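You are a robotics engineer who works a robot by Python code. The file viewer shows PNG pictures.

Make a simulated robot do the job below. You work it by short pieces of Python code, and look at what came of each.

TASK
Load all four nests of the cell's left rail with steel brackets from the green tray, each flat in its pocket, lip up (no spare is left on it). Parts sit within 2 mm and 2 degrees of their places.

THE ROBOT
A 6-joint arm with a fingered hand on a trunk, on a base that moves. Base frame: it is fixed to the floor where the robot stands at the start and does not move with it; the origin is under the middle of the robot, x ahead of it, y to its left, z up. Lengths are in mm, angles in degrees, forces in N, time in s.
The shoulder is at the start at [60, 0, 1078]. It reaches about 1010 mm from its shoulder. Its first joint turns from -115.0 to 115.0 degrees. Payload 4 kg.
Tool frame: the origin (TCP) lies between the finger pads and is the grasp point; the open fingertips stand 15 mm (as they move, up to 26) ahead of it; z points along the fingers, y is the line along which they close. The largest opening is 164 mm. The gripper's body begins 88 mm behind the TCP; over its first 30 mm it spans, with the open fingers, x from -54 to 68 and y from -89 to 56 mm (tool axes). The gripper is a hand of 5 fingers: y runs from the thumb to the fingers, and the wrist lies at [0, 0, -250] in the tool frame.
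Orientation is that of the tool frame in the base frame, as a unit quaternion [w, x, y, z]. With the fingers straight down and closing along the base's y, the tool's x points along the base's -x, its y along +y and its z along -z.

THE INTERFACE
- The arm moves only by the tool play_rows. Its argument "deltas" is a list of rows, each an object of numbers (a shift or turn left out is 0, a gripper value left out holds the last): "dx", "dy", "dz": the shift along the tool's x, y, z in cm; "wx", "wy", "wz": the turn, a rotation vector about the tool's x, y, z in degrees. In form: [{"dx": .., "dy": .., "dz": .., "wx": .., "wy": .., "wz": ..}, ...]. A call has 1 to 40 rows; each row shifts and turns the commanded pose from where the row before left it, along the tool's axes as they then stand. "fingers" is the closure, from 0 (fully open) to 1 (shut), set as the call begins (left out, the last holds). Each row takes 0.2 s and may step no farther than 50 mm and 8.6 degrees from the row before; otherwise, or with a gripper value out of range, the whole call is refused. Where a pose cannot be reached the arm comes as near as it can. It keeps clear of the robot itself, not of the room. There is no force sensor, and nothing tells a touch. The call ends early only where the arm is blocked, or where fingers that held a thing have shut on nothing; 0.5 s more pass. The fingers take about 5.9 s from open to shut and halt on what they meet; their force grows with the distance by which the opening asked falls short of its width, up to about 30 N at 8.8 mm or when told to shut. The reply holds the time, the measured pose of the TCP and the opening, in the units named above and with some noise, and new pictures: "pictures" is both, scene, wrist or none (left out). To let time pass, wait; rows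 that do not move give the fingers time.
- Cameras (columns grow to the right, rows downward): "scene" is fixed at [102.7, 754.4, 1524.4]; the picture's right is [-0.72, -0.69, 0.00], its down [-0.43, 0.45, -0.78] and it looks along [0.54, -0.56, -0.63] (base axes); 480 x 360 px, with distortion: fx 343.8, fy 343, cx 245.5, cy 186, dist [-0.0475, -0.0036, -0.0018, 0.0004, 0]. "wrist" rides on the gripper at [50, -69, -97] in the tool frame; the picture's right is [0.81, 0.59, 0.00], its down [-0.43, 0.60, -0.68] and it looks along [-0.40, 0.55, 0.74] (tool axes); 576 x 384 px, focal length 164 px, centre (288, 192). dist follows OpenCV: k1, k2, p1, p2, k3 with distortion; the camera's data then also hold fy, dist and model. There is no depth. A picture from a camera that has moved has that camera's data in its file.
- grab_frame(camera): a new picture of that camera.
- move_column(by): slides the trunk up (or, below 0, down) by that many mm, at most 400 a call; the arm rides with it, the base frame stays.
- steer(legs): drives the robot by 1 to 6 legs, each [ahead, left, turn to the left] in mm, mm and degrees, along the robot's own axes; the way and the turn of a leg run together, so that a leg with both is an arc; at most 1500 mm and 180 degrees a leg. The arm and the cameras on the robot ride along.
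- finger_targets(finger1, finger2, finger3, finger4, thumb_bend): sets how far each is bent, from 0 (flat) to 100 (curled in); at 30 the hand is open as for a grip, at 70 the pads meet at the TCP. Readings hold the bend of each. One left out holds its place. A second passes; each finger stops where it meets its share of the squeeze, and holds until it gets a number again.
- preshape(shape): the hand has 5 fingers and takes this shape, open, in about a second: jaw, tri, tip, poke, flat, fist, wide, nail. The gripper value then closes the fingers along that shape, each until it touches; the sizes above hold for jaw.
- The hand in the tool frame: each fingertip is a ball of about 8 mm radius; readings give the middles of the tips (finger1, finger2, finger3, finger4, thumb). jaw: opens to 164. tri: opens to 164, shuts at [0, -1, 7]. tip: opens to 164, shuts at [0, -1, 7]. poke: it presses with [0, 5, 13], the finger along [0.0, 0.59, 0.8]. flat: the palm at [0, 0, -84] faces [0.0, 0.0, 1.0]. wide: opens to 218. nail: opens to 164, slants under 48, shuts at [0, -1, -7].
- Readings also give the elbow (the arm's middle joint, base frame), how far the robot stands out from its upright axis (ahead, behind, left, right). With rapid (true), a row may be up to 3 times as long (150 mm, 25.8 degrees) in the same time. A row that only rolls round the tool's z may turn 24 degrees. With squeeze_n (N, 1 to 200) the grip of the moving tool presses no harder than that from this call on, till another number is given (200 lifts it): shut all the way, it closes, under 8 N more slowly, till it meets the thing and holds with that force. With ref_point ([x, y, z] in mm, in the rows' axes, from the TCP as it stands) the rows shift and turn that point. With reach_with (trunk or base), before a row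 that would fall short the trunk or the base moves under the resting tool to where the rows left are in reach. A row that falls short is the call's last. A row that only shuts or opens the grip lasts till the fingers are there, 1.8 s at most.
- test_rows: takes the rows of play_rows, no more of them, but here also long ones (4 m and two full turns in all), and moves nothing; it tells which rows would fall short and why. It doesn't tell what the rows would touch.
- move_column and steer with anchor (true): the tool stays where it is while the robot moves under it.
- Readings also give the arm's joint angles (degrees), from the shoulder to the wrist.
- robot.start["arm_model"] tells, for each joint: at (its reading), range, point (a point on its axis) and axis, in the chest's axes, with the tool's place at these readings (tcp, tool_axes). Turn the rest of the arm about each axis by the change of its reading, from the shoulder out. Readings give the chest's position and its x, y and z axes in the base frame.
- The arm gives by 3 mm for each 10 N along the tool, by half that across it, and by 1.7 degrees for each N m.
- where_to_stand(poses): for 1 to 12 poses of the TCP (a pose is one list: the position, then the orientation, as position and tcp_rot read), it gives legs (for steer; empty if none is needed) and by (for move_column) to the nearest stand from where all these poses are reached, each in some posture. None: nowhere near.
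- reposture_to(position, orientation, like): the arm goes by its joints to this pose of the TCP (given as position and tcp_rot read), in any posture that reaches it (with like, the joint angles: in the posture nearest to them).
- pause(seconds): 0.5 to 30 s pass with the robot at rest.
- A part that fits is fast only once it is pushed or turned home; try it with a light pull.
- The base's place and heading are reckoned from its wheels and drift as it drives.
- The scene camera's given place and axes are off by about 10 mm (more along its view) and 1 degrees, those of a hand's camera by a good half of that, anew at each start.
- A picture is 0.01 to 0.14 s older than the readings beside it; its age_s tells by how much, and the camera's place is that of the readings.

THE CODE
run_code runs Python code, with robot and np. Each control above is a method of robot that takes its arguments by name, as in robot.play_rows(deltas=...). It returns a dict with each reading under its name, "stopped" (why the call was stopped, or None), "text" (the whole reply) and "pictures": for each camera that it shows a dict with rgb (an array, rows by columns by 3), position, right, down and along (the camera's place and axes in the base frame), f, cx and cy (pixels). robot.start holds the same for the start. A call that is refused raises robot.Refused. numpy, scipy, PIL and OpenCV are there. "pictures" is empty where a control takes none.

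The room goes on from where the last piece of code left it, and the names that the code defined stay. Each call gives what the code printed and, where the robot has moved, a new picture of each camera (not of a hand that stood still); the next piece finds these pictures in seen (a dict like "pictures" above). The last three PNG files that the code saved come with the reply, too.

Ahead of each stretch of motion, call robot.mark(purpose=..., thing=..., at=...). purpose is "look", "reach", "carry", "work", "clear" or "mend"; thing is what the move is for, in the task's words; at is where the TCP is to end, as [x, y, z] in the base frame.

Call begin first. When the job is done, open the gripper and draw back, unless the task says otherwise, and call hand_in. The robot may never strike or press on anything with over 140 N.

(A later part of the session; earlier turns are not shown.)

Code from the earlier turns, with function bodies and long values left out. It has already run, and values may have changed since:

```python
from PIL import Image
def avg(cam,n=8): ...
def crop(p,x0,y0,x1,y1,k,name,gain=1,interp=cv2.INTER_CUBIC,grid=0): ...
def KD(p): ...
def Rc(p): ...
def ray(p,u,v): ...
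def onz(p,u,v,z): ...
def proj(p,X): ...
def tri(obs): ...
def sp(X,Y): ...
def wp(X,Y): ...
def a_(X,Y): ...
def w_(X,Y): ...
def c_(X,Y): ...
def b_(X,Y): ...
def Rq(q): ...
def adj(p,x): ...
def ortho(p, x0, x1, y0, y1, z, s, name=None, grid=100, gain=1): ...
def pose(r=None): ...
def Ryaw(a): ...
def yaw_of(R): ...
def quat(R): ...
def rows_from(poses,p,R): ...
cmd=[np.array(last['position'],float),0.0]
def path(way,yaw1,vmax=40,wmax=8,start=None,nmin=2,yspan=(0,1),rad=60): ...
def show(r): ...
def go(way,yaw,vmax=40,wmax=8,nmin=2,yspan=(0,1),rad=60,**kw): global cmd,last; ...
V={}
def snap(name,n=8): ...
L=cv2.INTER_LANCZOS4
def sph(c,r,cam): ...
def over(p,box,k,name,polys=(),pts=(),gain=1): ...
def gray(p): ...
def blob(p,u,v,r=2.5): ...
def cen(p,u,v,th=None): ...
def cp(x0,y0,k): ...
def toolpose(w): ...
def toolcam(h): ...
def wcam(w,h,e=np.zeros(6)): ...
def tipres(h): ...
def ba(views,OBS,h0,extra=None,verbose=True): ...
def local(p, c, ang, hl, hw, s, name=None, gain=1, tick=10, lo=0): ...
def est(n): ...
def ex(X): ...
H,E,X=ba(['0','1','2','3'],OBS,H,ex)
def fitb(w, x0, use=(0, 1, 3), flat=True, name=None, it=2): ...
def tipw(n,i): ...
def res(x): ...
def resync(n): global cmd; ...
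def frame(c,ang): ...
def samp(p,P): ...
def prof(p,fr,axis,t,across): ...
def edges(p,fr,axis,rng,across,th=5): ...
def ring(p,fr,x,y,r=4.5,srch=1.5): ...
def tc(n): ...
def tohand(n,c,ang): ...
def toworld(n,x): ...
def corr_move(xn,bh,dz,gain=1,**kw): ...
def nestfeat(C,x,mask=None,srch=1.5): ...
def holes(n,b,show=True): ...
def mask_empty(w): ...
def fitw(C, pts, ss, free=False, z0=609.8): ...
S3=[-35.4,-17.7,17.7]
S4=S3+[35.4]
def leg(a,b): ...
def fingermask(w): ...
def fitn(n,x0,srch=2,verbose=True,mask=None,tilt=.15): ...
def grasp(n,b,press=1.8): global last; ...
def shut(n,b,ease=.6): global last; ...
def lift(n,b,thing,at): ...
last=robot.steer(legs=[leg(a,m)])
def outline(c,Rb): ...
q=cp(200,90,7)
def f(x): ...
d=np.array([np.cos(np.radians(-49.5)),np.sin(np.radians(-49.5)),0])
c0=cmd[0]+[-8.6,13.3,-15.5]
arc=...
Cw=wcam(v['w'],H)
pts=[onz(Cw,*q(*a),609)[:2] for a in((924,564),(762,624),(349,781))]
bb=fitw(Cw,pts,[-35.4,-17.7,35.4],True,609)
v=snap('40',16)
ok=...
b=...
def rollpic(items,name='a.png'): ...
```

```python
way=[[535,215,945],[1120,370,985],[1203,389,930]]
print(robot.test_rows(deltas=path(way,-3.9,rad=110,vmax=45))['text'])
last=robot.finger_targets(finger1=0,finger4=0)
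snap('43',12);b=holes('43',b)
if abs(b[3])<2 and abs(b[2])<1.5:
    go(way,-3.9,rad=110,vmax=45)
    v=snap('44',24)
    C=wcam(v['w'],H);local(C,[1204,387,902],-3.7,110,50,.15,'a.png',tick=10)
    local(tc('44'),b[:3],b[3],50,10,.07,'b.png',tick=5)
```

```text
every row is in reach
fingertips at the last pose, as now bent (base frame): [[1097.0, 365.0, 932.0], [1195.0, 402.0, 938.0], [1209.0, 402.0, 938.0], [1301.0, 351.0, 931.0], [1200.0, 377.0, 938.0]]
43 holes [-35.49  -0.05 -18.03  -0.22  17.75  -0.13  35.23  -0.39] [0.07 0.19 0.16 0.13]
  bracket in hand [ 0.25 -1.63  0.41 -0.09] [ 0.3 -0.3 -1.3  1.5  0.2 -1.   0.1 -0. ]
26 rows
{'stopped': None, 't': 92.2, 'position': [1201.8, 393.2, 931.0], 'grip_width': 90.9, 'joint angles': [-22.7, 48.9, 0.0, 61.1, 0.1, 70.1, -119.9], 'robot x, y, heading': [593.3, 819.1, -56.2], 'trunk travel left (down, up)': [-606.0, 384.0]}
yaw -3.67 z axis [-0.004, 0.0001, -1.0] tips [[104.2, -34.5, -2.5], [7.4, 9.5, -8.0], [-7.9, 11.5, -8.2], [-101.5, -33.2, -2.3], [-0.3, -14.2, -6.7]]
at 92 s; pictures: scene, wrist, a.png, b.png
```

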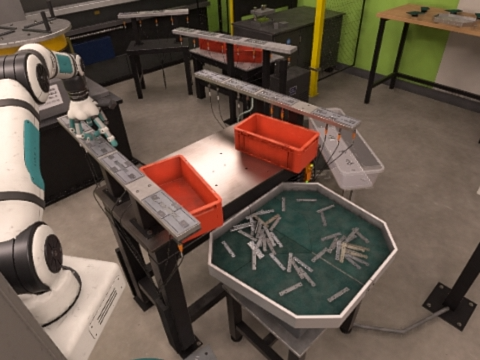

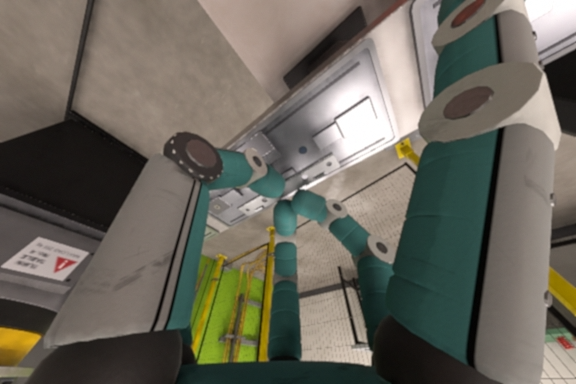

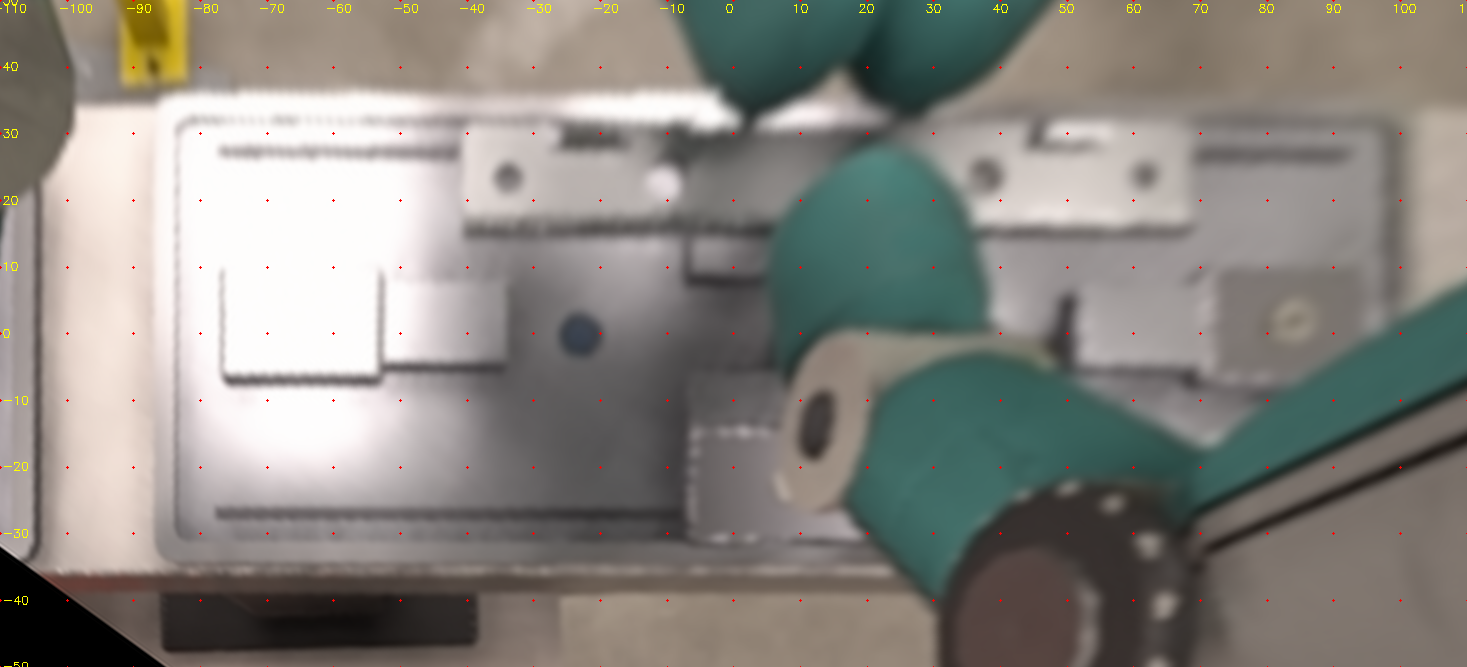

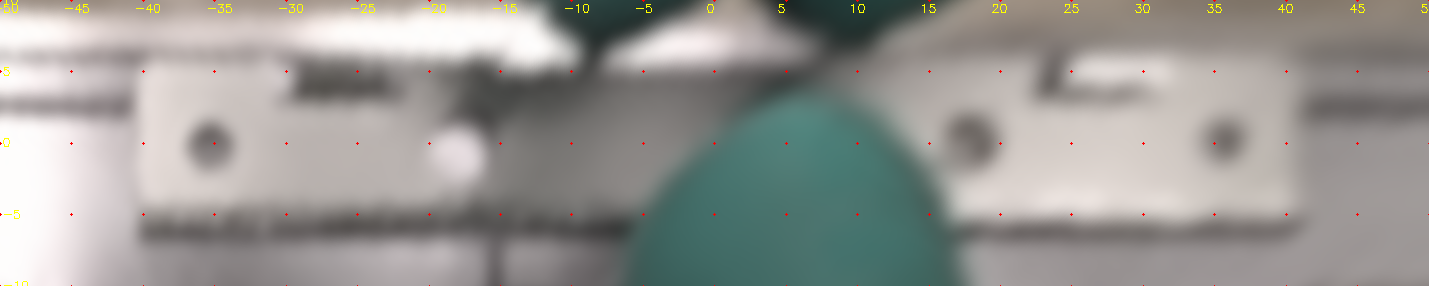

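```python
xn=fitn('44',tohand('44',[1211.1,386.6,902],-3.75));N3=toworld('44',xn);print(N3)
bh=np.array([.35,-1.7,.4,.15])
assert abs(xn[2]+29)<4
corr_move(xn,bh,xn[2]+11.5,vmax=10)
v=snap('45',24)
xn=fitn('45',tohand('45',N3[:3],N3[3]));b=holes('45',bh)
local(tc('45'),xn[:3],xn[3],110,45,.15,'a.png',tick=10)
local(tc('45'),bh[:3],bh[3],55,14,.08,'b.png',tick=5)
```

```text
44 nest in hand [  9.9   -4.94 -29.09  -0.26  -0.16  -0.15] t0 [-0.23 -0.16] sd [0.15 0.1  0.19 0.08] Dggggggggeeee 
 res -0.5 -0.0 -0.1 -0.5 -0.5 0.1 0.0 0.6 0.1 0.2 -0.9 0.1 1.4 0.3 0.4 0.1
[1211.03  386.12  902.6    -3.87]
move [  9.31  -3.88 -17.59] -0.40904874256060175
4 rows
{'stopped': None, 't': 93.9, 'position': [1209.7, 388.4, 913.1], 'grip_width': 90.9, 'joint angles': [-22.8, 51.6, 0.0, 58.9, -0.1, 69.3, -119.2], 'robot x, y, heading': [593.3, 819.1, -56.2], 'trunk travel left (down, up)': [-606.0, 384.0]}
yaw -4.13 z axis [-0.002, 0.0001, -1.0] tips [[104.2, -34.5, -2.5], [7.4, 9.5, -8.0], [-7.9, 11.5, -8.2], [-101.5, -33.2, -2.3], [-0.3, -14.2, -6.7]]
45 nest in hand [  1.03  -0.99 -11.07   0.21   0.09  -0.02] t0 [ 0.09 -0.  ] sd [0.13 0.11 0.15 0.09] ADgggggggggggggeeee 
 res -1.9 2.1 -0.3 0.5 -1.2 0.8 0.1 -0.6 0.0 0.5 0.8 -0.2 -1.9 -0.3 -0.5 0.2 0.5 -0.1 0.0 0.9 0.3 -0.0 -0.1
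45 holes [-35.47   0.01 -18.01  -0.18  18.     0.04  35.41   0.14] [0.06 0.24 0.19 0.12]
  bracket in hand [ 0.26 -1.71  0.51  0.25] [ 0.2 -0.3 -0.8  2.3  1.3 -0.5 -0.1 -0.1]
at 94 s; pictures: scene, wrist, a.png, b.png
```

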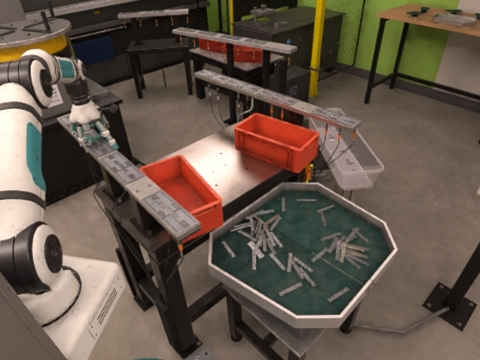

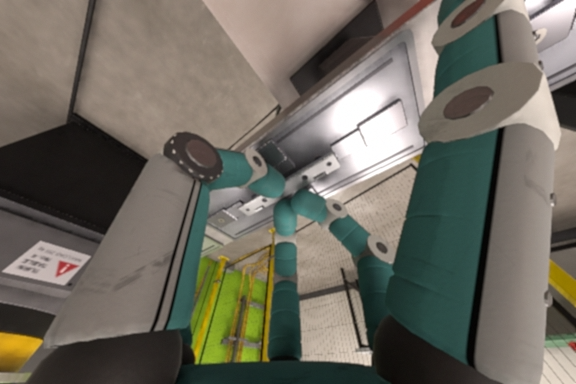

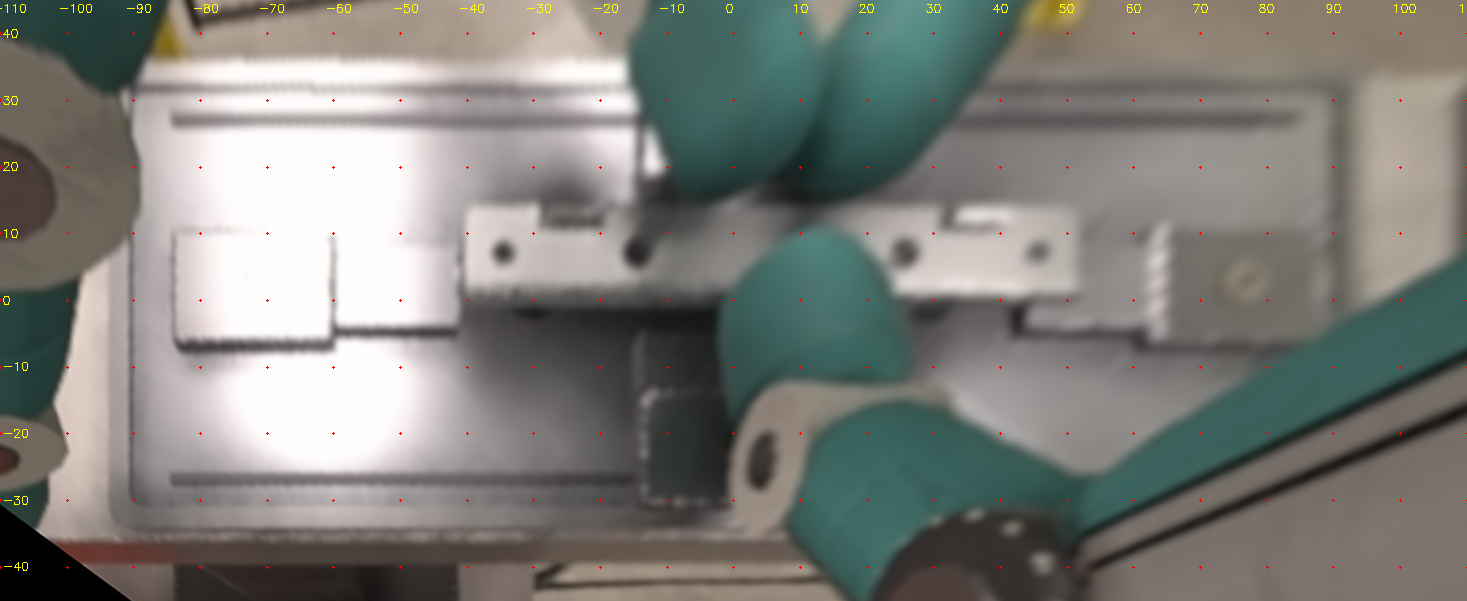

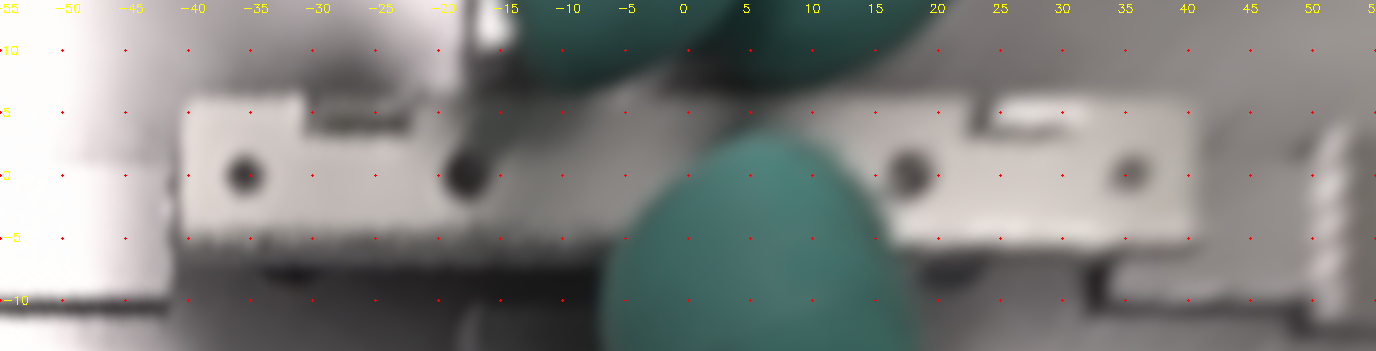

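```python
bh=np.array([.3,-1.65,.45,.2])
corr_move(xn,bh+[0,.25,0,0],-6.2,vmax=3.5)
v=snap('46',24)
xn=fitn('46',tohand('46',N3[:3],N3[3]));b=holes('46',bh)
local(tc('46'),bh[:3],bh[3],55,14,.08,'b.png',tick=5)
```

```text
move [ 0.76  0.36 -6.2 ] 0.0063107443299685595
2 rows
{'stopped': None, 't': 94.8, 'position': [1211.4, 388.9, 907.0], 'grip_width': 90.9, 'joint angles': [-22.8, 52.0, 0.0, 59.2, -0.1, 68.6, -119.2], 'robot x, y, heading': [593.3, 819.1, -56.2], 'trunk travel left (down, up)': [-606.0, 384.0]}
yaw -4.13 z axis [0.0, 0.0, -1.0] tips [[104.2, -34.5, -2.5], [7.4, 9.5, -8.0], [-7.9, 11.5, -8.2], [-103.0, -32.8, -2.2], [-0.3, -14.2, -6.7]]
46 nest in hand [ 0.77 -1.66 -4.68  0.25  0.11  0.  ] t0 [ 0.13 -0.01] sd [0.15 0.11 0.15 0.1 ] Dggggggggggggeee 
 res 0.2 1.5 -1.8 0.9 0.2 -0.2 0.1 0.4 0.7 0.0 -1.7 -0.5 -0.2 0.1 -0.6 0.3 0.0 -0.1 0.1
46 holes [-35.4   -0.07 -17.91  -0.23  17.8   -0.19  35.33  -0.19] [0.05 0.21 0.18 0.12]
  bracket in hand [ 0.3  -1.73  0.36  0.1 ] [ 0.2 -0.2 -0.9  1.6  0.7 -0.3 -0.  -0.1]
at 95 s; pictures: scene, wrist, b.png
```

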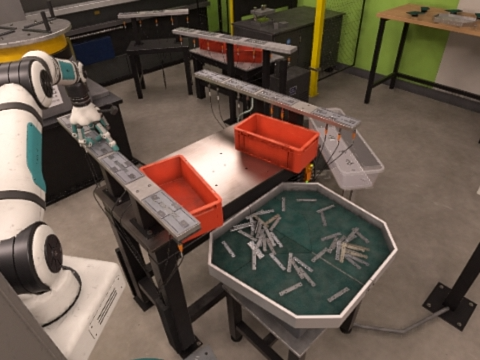

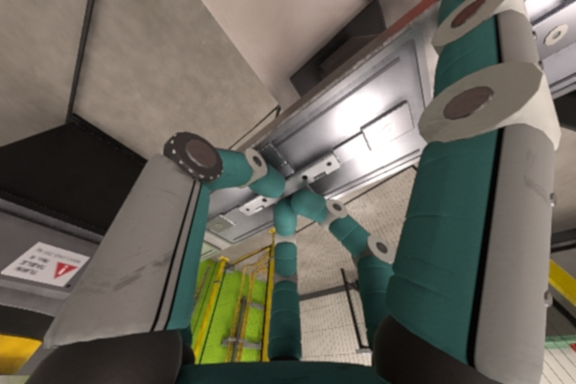

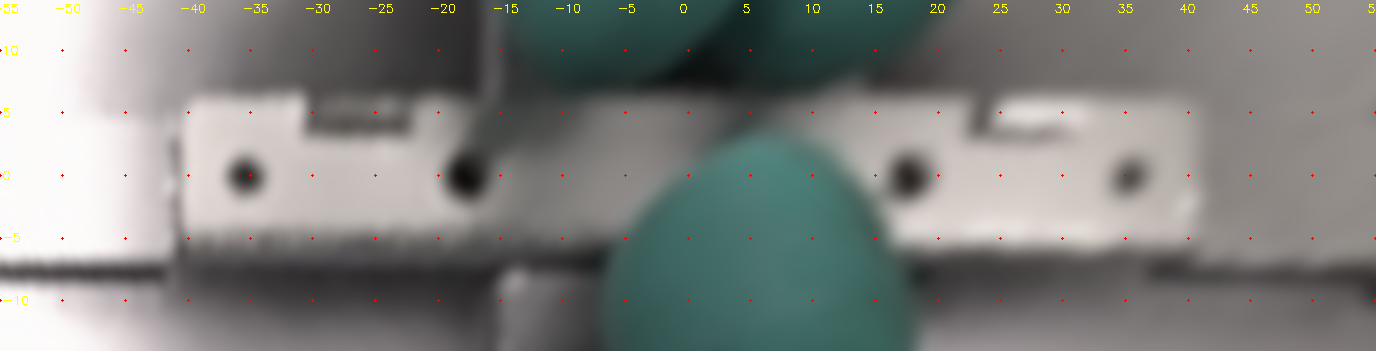

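```python
corr_move([xn[0],bh[1],0,bh[3]],bh,-0.9,vmax=3.5,nmin=1,pictures='none')
v=snap('47',20)
xn=fitn('47',tohand('47',N3[:3],N3[3]));b=holes('47',bh);print('bracket minus nest',b-xn)
def release(n,N,thing,at):
    global last
    robot.mark(purpose='clear',thing=thing,at=at)
    last=robot.play_rows(deltas=[{}],fingers=0.86,squeeze_n=9);show(last)
    v=snap(n,24)
    xn=fitn(n,tohand(n,N[:3],N[3]));b=holes(n,xn+[0,0,1.7,0]);print('bracket minus nest',b-xn)
    crop(v['w'],200,90,420,250,7,'a.png',grid=20,interp=L)
    local(tc(n),xn[:3]+[0,0,1.5],xn[3],55,14,.08,'b.png',tick=5)
if np.abs((b-xn)[:2]).max()<.42: release('48',N3,'third steel bracket in the third nest',[1200,385,960])
```

```text
move [ 0.47 -0.04 -0.9 ] 0.0
1 rows
{'stopped': None, 't': 95.3, 'position': [1212.6, 388.0, 905.9], 'grip_width': 90.9, 'joint angles': [-22.9, 52.2, 0.0, 58.9, -0.1, 68.7, -119.1], 'robot x, y, heading': [593.3, 819.1, -56.2], 'trunk travel left (down, up)': [-606.0, 384.0]}
yaw -4.13 z axis [0.0, 0.0, -1.0] tips [[104.2, -34.5, -2.5], [7.4, 9.5, -8.0], [-7.9, 11.5, -8.2], [-103.0, -32.8, -2.2], [-0.3, -14.2, -6.7]]
47 nest in hand [-0.25 -1.7  -4.14  0.25  0.15 -0.03] t0 [ 0.19 -0.08] sd [0.14 0.11 0.15 0.11] Dggggggggggggeee 
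 res 0.0 1.4 -2.1 0.9 0.5 -0.5 0.2 0.1 1.4 0.0 -2.0 -1.0 -0.0 0.3 0.2 -0.2 -0.0 -0.2 0.4
47 holes [-35.41  -0.03 -17.89  -0.17  17.82  -0.17  35.31  -0.2 ] [0.05 0.23 0.17 0.13]
  bracket in hand [ 0.29 -1.71  0.36  0.06] [ 0.2 -0.2 -0.7  1.2  0.7 -0.4 -0.1 -0.1]
bracket minus nest [ 0.54 -0.01  4.5  -0.2 ]
at 95 s; pictures: scene, wrist
```

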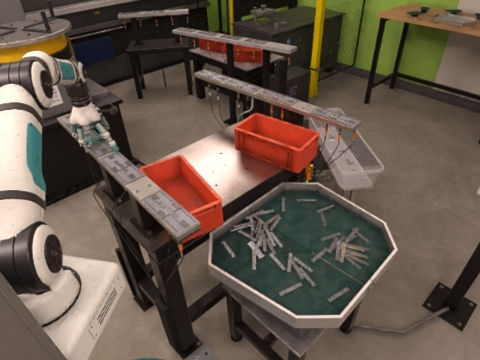

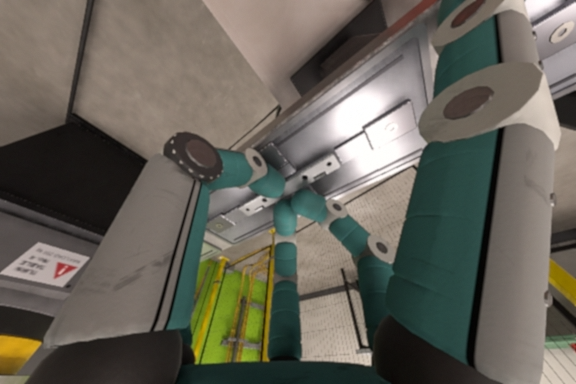

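```python
corr_move([-.28,0,0,0],[0,0,0,0],0,nmin=1,pictures='none')
v=snap('47b',20)
xn=fitn('47b',tohand('47b',N3[:3],N3[3]));b=holes('47b',bh);print('bracket minus nest',b-xn)
if np.abs((b-xn)[:2]).max()<.46: release('48',N3,'third steel bracket in the third nest',[1200,385,960])
```

```text
move [-0.28  0.02  0.  ] 0
1 rows
{'stopped': None, 't': 95.6, 'position': [1212.7, 388.0, 905.9], 'grip_width': 90.9, 'joint angles': [-22.9, 52.3, 0.0, 58.9, -0.1, 68.7, -119.1], 'robot x, y, heading': [593.3, 819.1, -56.2], 'trunk travel left (down, up)': [-606.0, 384.0]}
yaw -4.13 z axis [0.0, 0.0, -1.0] tips [[104.2, -34.5, -2.5], [7.4, 9.5, -8.0], [-7.9, 11.5, -8.2], [-103.0, -32.8, -2.2], [-0.3, -14.2, -6.7]]
47b nest in hand [-0.49 -1.8  -4.05  0.25  0.18  0.  ] t0 [ 0.21 -0.06] sd [0.14 0.11 0.15 0.11] Dggggggggggggeee 
 res -0.0 1.3 -1.8 1.2 0.6 -0.4 -0.1 0.2 1.5 -0.2 -1.5 -0.8 -0.1 0.5 0.2 -0.2 -0.0 -0.2 0.4
47b holes [-35.38  -0.01 -17.88  -0.14  17.81  -0.16  35.29  -0.21] [0.04 0.22 0.18 0.12]
  bracket in hand [ 0.33 -1.66  0.29  0.03] [ 0.2 -0.2 -0.9  1.2  0.7 -0.4 -0.  -0.1]
bracket minus nest [ 0.82  0.14  4.35 -0.22]
at 96 s; pictures: scene, wrist
```

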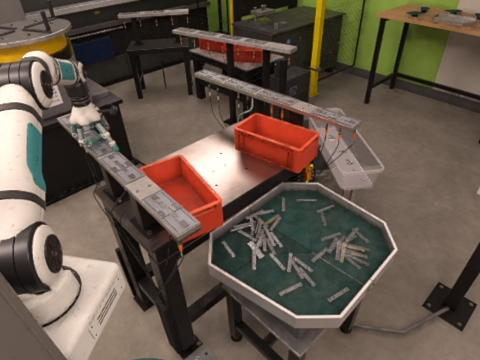

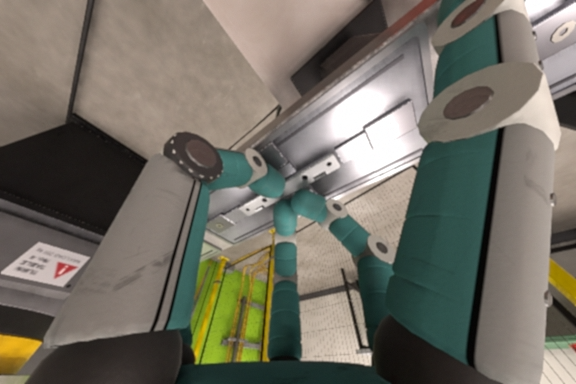

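```python
v=snap('47c',20)
xn=fitn('47c',tohand('47c',N3[:3],N3[3]));b=holes('47c',bh);print('bracket minus nest',b-xn)
Image.fromarray(np.vstack([local(tc(n),bh[:3],bh[3],55,14,.08,tick=5) for n in('46','47','47c')])).save('a.png')
```

```text
47c nest in hand [-0.49 -1.8  -4.06  0.25  0.18  0.  ] t0 [ 0.21 -0.06] sd [0.14 0.11 0.15 0.11] Dggggggggggggeee 
 res -0.1 1.3 -1.8 1.2 0.6 -0.4 -0.1 0.2 1.5 -0.2 -1.5 -0.8 -0.1 0.5 0.2 -0.2 -0.0 -0.2 0.4
47c holes [-35.38  -0.01 -17.88  -0.14  17.81  -0.16  35.29  -0.21] [0.04 0.22 0.18 0.12]
  bracket in hand [ 0.33 -1.66  0.3   0.03] [ 0.2 -0.2 -0.9  1.2  0.7 -0.4 -0.  -0.1]
bracket minus nest [ 0.82  0.13  4.35 -0.22]
at 96 s; pictures: a.png
```

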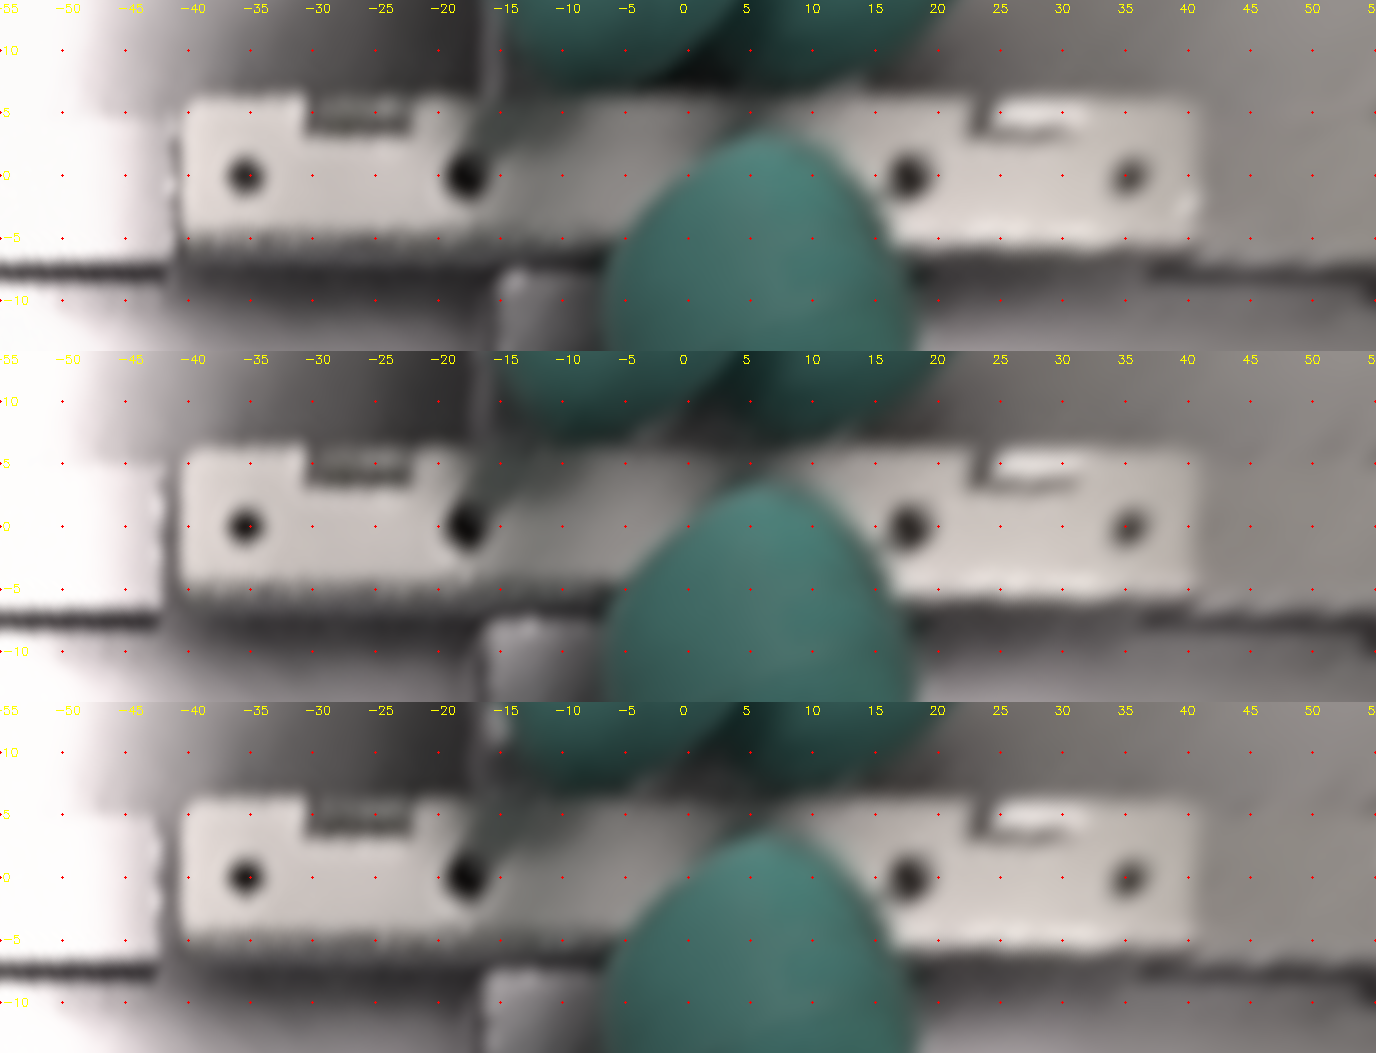

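```python
def nudge(dx,dy,dz=0):
    global last
    last=robot.play_rows(deltas=[dict(dx=-dx/10,dy=dy/10,dz=-dz/10),{},{}]);cmd[0]=cmd[0]+Ryaw(cmd[1])@[-dx,dy,-dz];print(last['t'],last['position'])
nudge(-.6,0)
v=snap('47d',20)
xn=fitn('47d',tohand('47d',N3[:3],N3[3]));b=holes('47d',bh);print('bracket minus nest',b-xn)
if np.abs((b-xn)[:2]).max()<.46: release('48',N3,'third steel bracket in the third nest',[1200,385,960])
```

```text
96.3 [1209.9, 388.2, 905.5]
47d nest in hand [ 0.72 -1.56 -4.06  0.24  0.05  0.02] t0 [0.02 0.04] sd [0.16 0.12 0.16 0.1 ] Dggggggggggggeee 
 res -0.2 0.4 -1.7 1.3 0.4 -0.6 0.1 0.6 0.3 0.1 -1.6 -0.3 -0.3 0.5 -0.6 0.5 0.4 0.2 -0.1
47d holes [-35.39  -0.01 -17.88  -0.15  17.79  -0.18  35.35  -0.19] [0.05 0.22 0.19 0.11]
  bracket in hand [ 0.31 -1.7   0.37  0.05] [ 0.2 -0.2 -0.9  1.3  0.6 -0.2 -0.  -0.1]
bracket minus nest [-0.4  -0.14  4.43 -0.2 ]
{'stopped': None, 't': 97.8, 'position': [1209.8, 388.2, 905.5], 'grip_width': 23.2, 'joint angles': [-22.8, 52.0, 0.0, 59.3, -0.1, 68.6, -119.2], 'robot x, y, heading': [593.3, 819.1, -56.2], 'trunk travel left (down, up)': [-606.0, 384.0]}
yaw -4.13 z axis [-0.002, 0.0001, -1.0] tips [[105.9, -35.8, -5.3], [11.7, 14.6, -7.2], [-11.1, 15.5, -8.2], [-103.0, -32.8, -2.2], [-0.2, -18.5, -8.7]]
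48 nest in hand [ 0.8  -1.46 -4.08  0.25  0.05 -0.03] t0 [0.02 0.01] sd [0.26 0.13 0.17 0.11] Dggggggggggggeee 
 res -0.0 0.6 -1.6 1.1 0.4 -0.6 0.1 0.6 0.3 -0.1 -0.8 0.1 0.0 -0.3 -2.1 1.0 0.5 0.2 -0.3
48 holes [-35.88  -0.05 -18.34  -0.29  17.06  -0.59  34.73  -0.65] [0.05 0.29 0.09 0.05]
  bracket in hand [ 0.34 -1.67 -2.62 -0.24] [ 0.1 -0.2 -0.3  0.8  0.3  0.3 -0.1 -0.2]
bracket minus nest [-0.46 -0.21  1.47 -0.5 ]
at 98 s; pictures: scene, wrist, a.png, b.png
```

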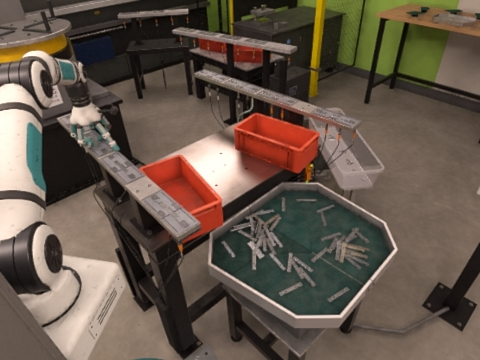

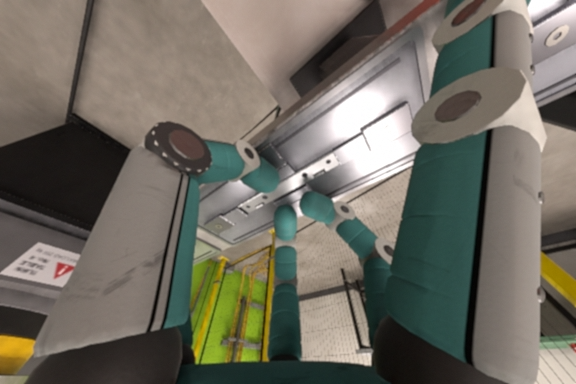

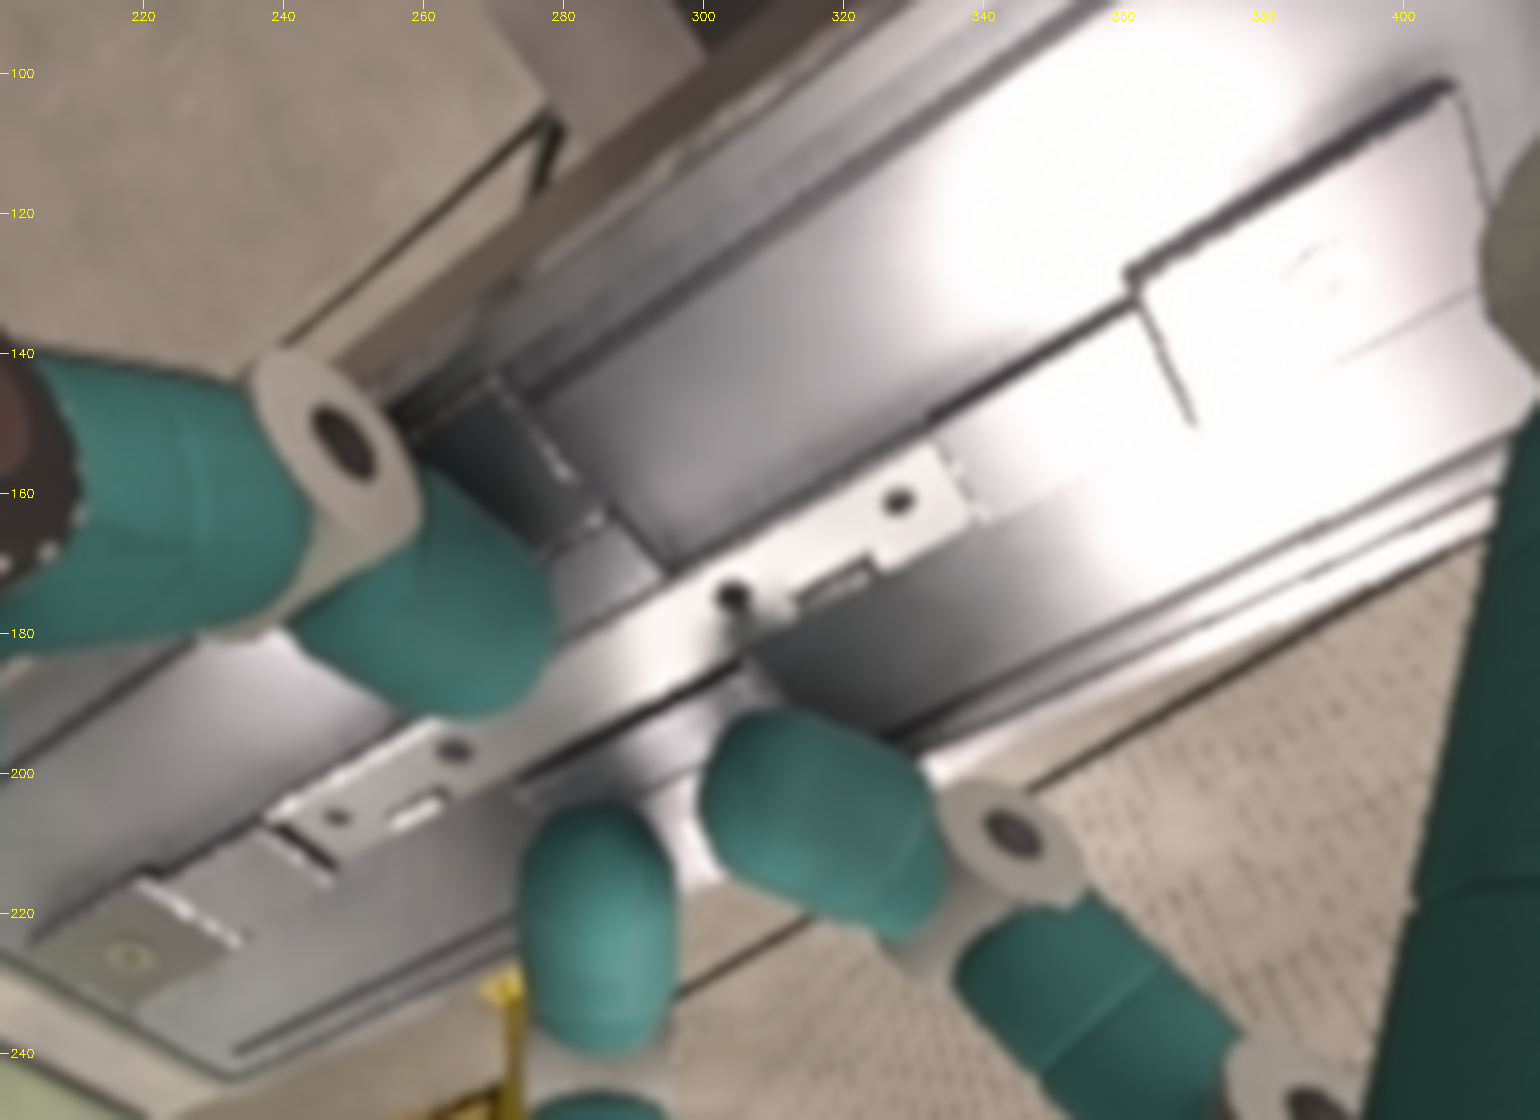

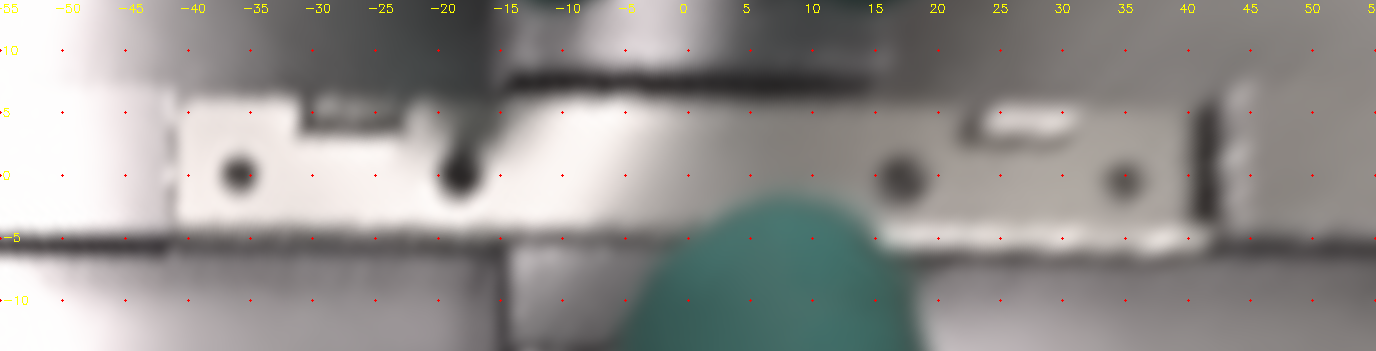

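```python
go([cmd[0]+[0,0,30],cmd[0]+[-60,-20,65]],cmd[1],fingers=0.855,pictures='none')
v=snap('49',12)
robot.mark(purpose='reach',thing='fourth steel bracket in the green tray',at=[543,165,607])
a=np.array(last['robot x, y, heading'])
last=robot.steer(legs=[leg(a,np.array([810,833,-56.2]))],anchor=True);print(last['text'])
v=snap('50',16);resync('50')
C=wcam(v['w'],H);ortho(C,850,1600,250,550,902,.6,'b.png',50)
```

```text
4 rows
{'stopped': None, 't': 99.1, 'position': [1150.5, 368.2, 968.1], 'grip_width': 23.2, 'joint angles': [-18.5, 41.3, 0.0, 68.5, 0.0, 69.9, -123.5], 'robot x, y, heading': [593.3, 819.1, -56.2], 'trunk travel left (down, up)': [-606.0, 384.0]}
yaw -4.13 z axis [0.0, 0.0, -1.0] tips [[110.3, -36.1, -8.8], [11.7, 14.6, -7.2], [-11.1, 15.5, -8.2], [-109.5, -36.4, -8.1], [-0.2, -18.5, -8.7]]
t: 103.9
position: [1143.1, 360.9, 969.0]
tcp_rot: [0.0, 0.04, 0.999, -0.002]
grip_width: 23.2
shape: nail
bend: [0.0, 71.0, 71.0, 0.0, 58.0]
fingertips: [[113.0, -36.5, -10.1], [11.7, 14.6, -7.2], [-11.1, 15.5, -8.2], [-112.2, -35.3, -9.5], [-0.2, -18.5, -8.7]]
joint angles: [-1.0, 17.5, 0.0, 104.5, 0.6, 57.5, -141.3]
elbow: [921.2, 664.3, 1401.0]
trunk travel left (down, up): [-606.0, 384.0]
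robot x, y, heading: [815.4, 826.9, -56.7]
stands out: [687.0, 349.0, 321.0, 308.0]
chest position: [822.9, 830.4, 1080.6]
chest axes: [[0.5501, -0.8351, -0.0073], [0.835, 0.5501, -0.0109], [0.0132, -0.0001, 0.9999]]
cmd [array([1142.57,  361.05,  969.53]), np.float64(-4.602872760055472)]
at 104 s; pictures: scene, wrist, b.png
```

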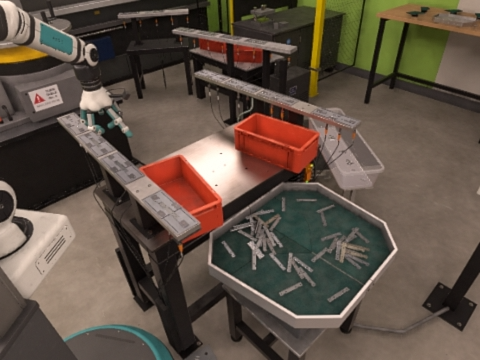

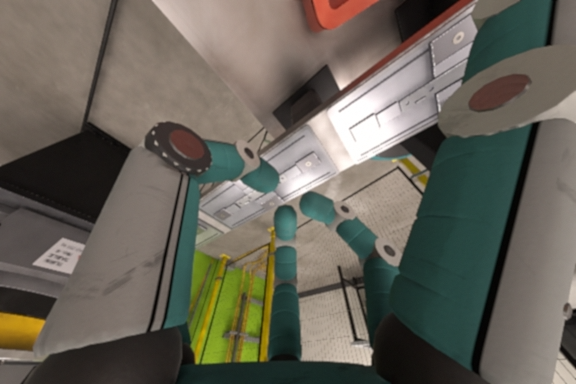

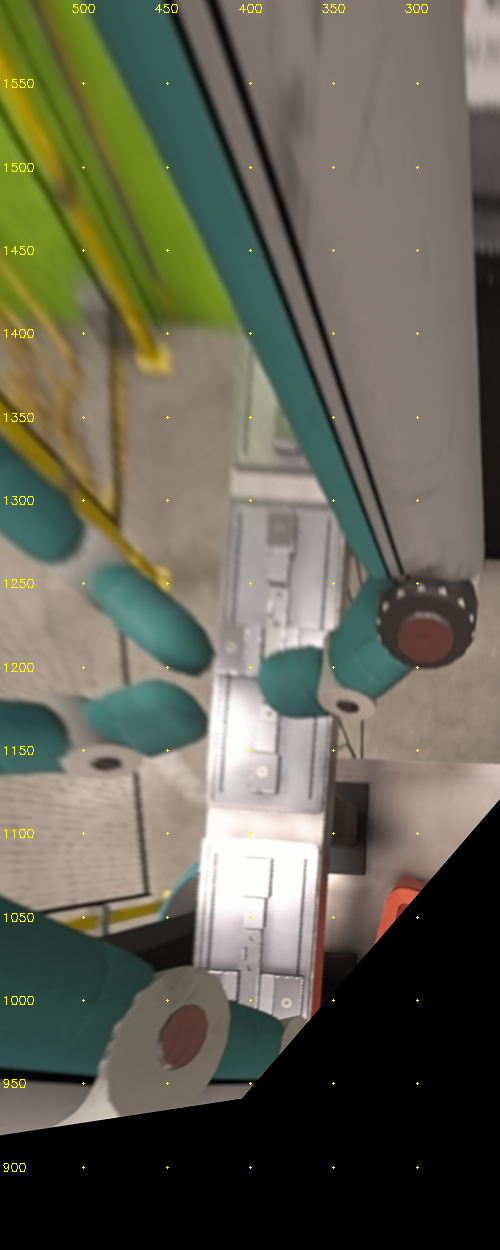

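```python
m=mask_empty(V['50']['w']);m[70:140,435:]=True
xn=fitn('50',tohand('50',[1206,388,902],-3.9),mask=m,srch=3);N3=toworld('50',xn);print(N3)
xn=fitn('50',tohand('50',[1003.5,401.5,902],-3.9),mask=m,srch=3);N2=toworld('50',xn);print(N2);N4=2*N3-N2;print(N4)
local(tc('50'),xn[:3]+[0,0,1.5],xn[3],55,14,.08,'c.png',tick=5)
way=[[560,180,950],[539,165,655]]
rows=path(way,-193.8,rad=110,vmax=45,wmax=8.4);print(len(rows),robot.test_rows(deltas=rows)['text'])
```

```text
50 nest in hand [ 63.1   29.38 -68.06   0.55   0.03  -0.07] t0 [ 0.18 -0.04] sd [0.16 0.22 0.38 0.08] ADCgggggggggggggggggee 
 res -0.5 0.8 2.1 2.8 -2.2 0.9 -0.7 -0.1 -0.1 0.6 -0.1 0.5 0.1 0.1 -0.0 -0.1 0.5 0.1 -0.9 -0.3 -0.7 -0.1 -0.5 0.1 0.6 -0.9 -0.2
[1207.23  385.19  901.86   -4.07]
50 nest in hand [-643.82   23.07  -68.2     0.49    0.18   -0.04] t0 [ 0.18 -0.04] sd [0. 0. 0. 0.]  
 res 0.0 0.0
[502.1  435.85 902.26  -4.13]
[1912.36  334.54  901.45   -4.01]
26 every row is in reach
fingertips at the last pose, as now bent (base frame): [[658.0, 172.0, 667.0], [547.0, 146.0, 664.0], [525.0, 152.0, 663.0], [440.0, 225.0, 665.0], [544.0, 182.0, 663.0]]
at 104 s; pictures: scene, wrist, c.png
```

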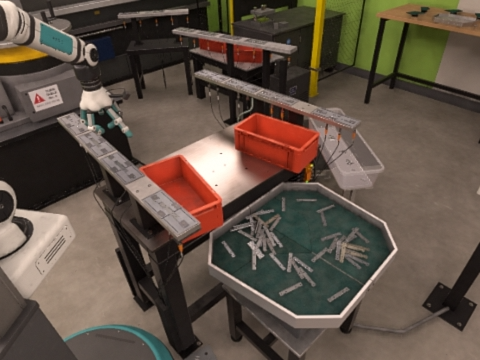

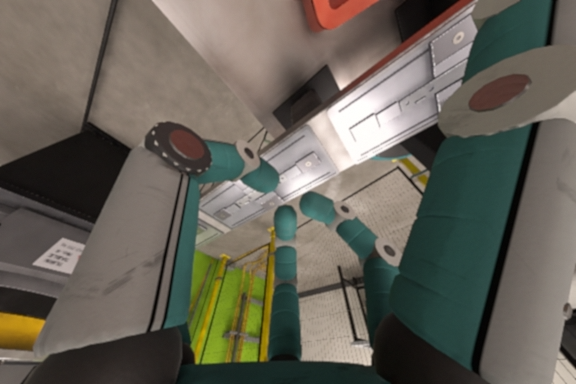

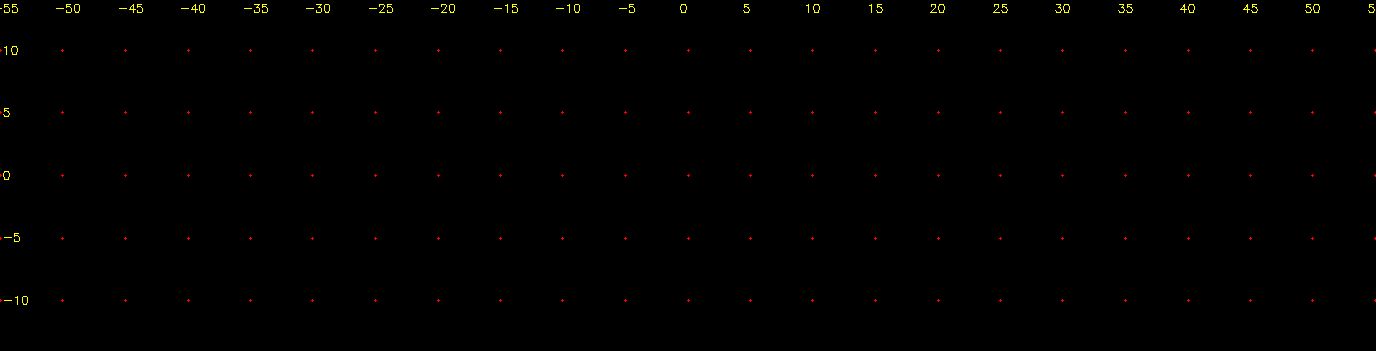

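```python
N4=N3+[202.5,-14.2,0,0]
local(wcam(V['50']['w'],H),[1003,399.8,903.4],-4.0,100,20,.13,'c.png',tick=10)
go(way,-193.8,rad=110,vmax=45,wmax=8.4)
v=snap('51',24)
C=wcam(v['w'],H);ortho(C,400,720,20,340,609.5,.28,'b.png',20);print(est('51'))
```

```text
26 rows
{'stopped': None, 't': 110.1, 'position': [540.6, 163.3, 656.6], 'grip_width': 23.3, 'joint angles': [60.2, 75.7, 0.0, 53.6, 0.8, 50.9, -13.7], 'robot x, y, heading': [815.2, 826.9, -56.7], 'trunk travel left (down, up)': [-606.0, 384.0]}
yaw 166.33 z axis [-0.0002, -0.002, -1.0] tips [[113.0, -36.5, -10.1], [11.7, 14.6, -7.2], [-11.1, 15.5, -8.2], [-112.2, -35.3, -9.5], [-0.2, -18.5, -8.7]]
(array([540.56, 162.32, 656.55]), array([[ 0.97, -0.23, -0.  ],
       [-0.23, -0.97, -0.  ],
       [-0.  ,  0.  , -1.  ]]))
at 110 s; pictures: scene, wrist, c.png, b.png
```

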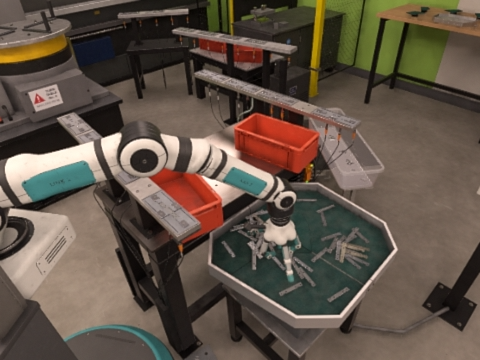

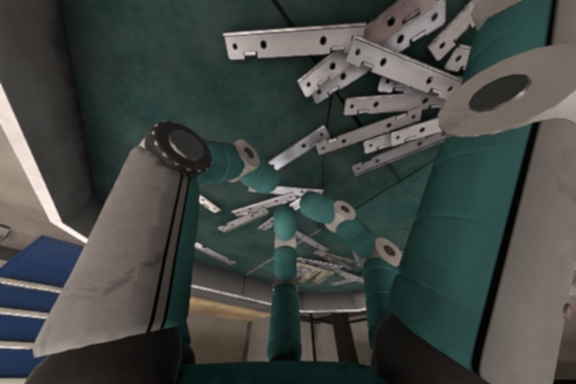

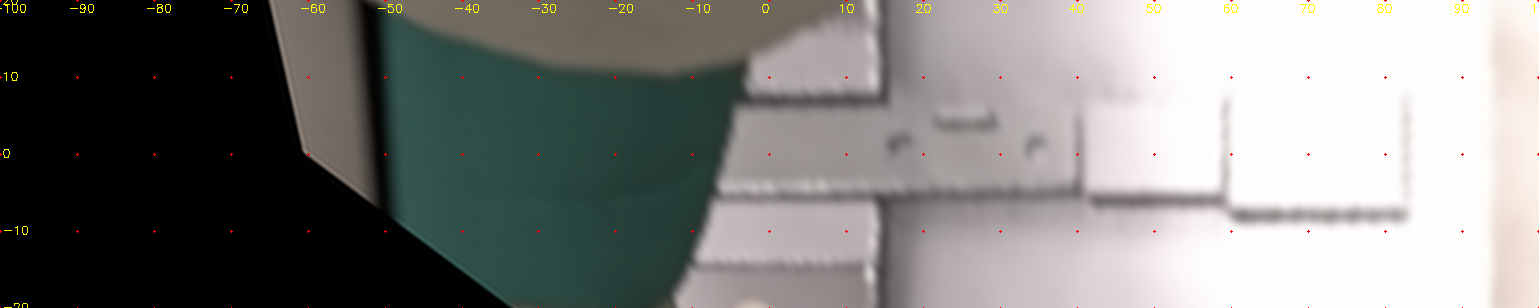

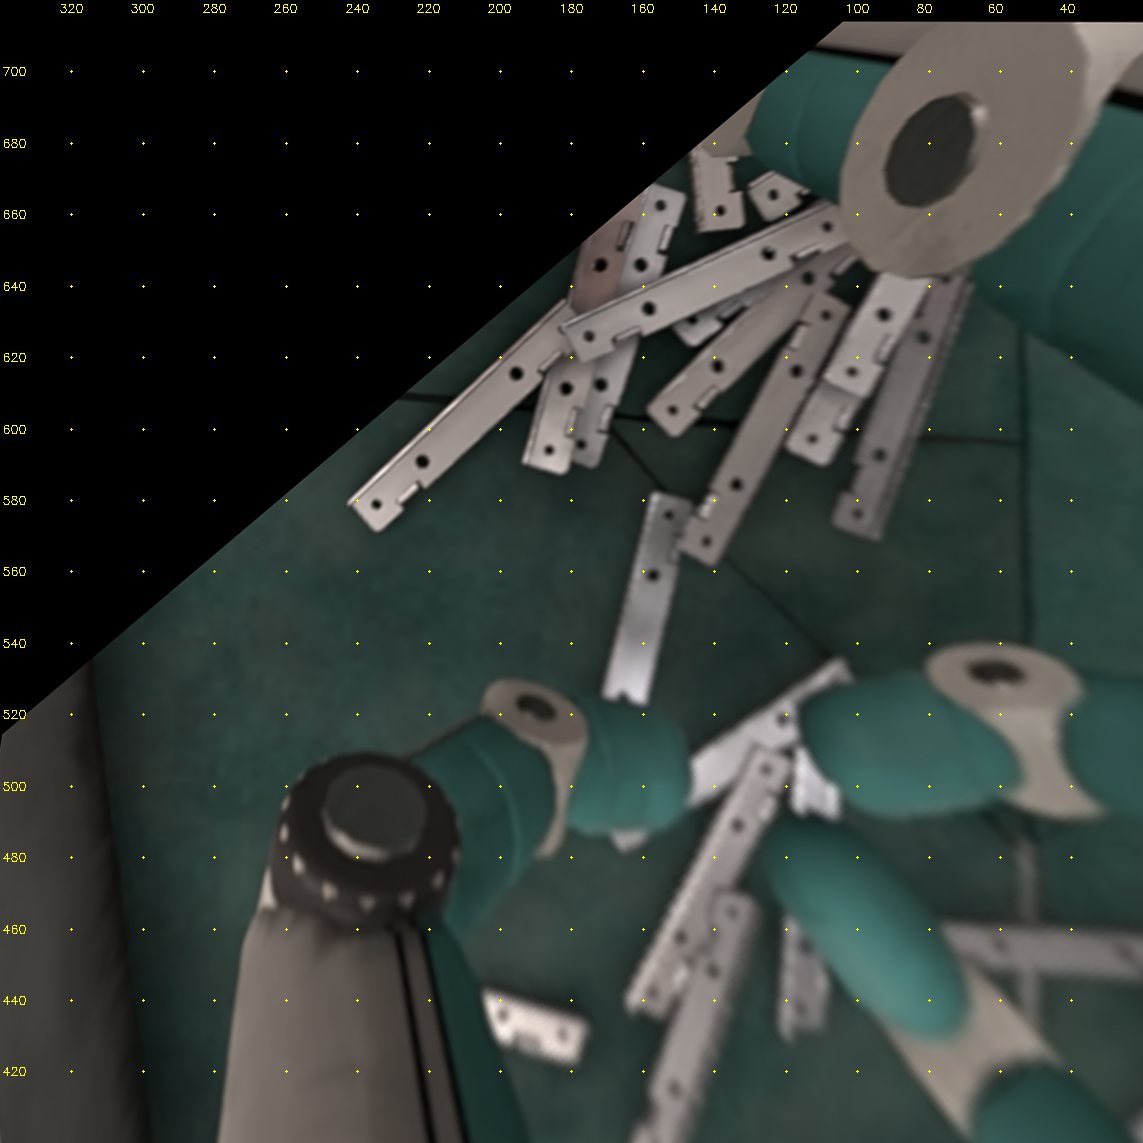

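```python
fitw(C,[(578.9,234.4),(590.8,221.8),(615.5,195.5)],S3,True,609.5);fitw(C,[(568.3,142.2),(584.4,133.8),(616.2,117),(631.8,108.7)],S4,True,609.5)
bb=fitw(C,[(575.7,152.8),(558.8,157.2)],[-35.4,-17.7],False,609.5)
Image.fromarray(np.hstack([local(C,[572,147,609.5],-14,20,20,.06,tick=5,gain=1.4),local(wcam(V['21']['w'],H),[585.7,160.2,609.8],-13.8,20,20,.06,tick=5,gain=1.3)])).save('b.png')
p,R=est('51');a=np.radians(165.9)
tg=np.array([575.7,152.8,0])+35.4*np.array([np.cos(a),np.sin(a),0]);bb=np.r_[tg[:2],609.5,165.9]
tg=tg+1.3*np.array([-np.sin(a),np.cos(a),0]);tg[2]=615
go([cmd[0]+tg-p],cmd[1]+165.9-yaw_of(R),vmax=20)
v=snap('52',16);b=holes('52',tohand('52',bb[:3],bb[3]))
local(tc('52'),b[:3],b[3],60,30,.09,'a.png',tick=5)
```

```text
[603.2  208.66 611.07 -46.91] [-1.8  0.4  2.7 -0.4 -0.9 -0.   0.1]
[600.25 126.58 611.12 -27.85] [ 0.6 -0.6 -0.2  0.3 -1.4  0.8  1.  -0.5  0.1]
[541.66 161.57 609.23 165.55] [ 0.7 -0.4 -0.7  0.5 -0.5]
4 rows
{'stopped': None, 't': 111.3, 'position': [540.4, 161.1, 614.5], 'grip_width': 23.3, 'joint angles': [60.0, 81.9, 0.0, 47.9, 0.7, 50.2, -12.9], 'robot x, y, heading': [815.2, 826.9, -56.7], 'trunk travel left (down, up)': [-606.0, 384.0]}
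yaw 165.86 z axis [-0.002, 0.0002, -1.0] tips [[113.0, -36.5, -10.1], [11.7, 14.6, -7.2], [-11.1, 15.5, -8.2], [-112.2, -35.3, -9.5], [-0.2, -18.5, -8.7]]
52 holes [-35.86  -1.32 -18.2   -1.3   17.18  -1.26  34.69  -1.31] [0.08 0.11 0.3  0.1 ]
  bracket in hand [ 0.42 -1.04 -5.81  0.08] [-0.1  0.1  0.1 -0.2  0.2 -0.3 -0.1  0.1]
at 111 s; pictures: scene, wrist, b.png, a.png
```

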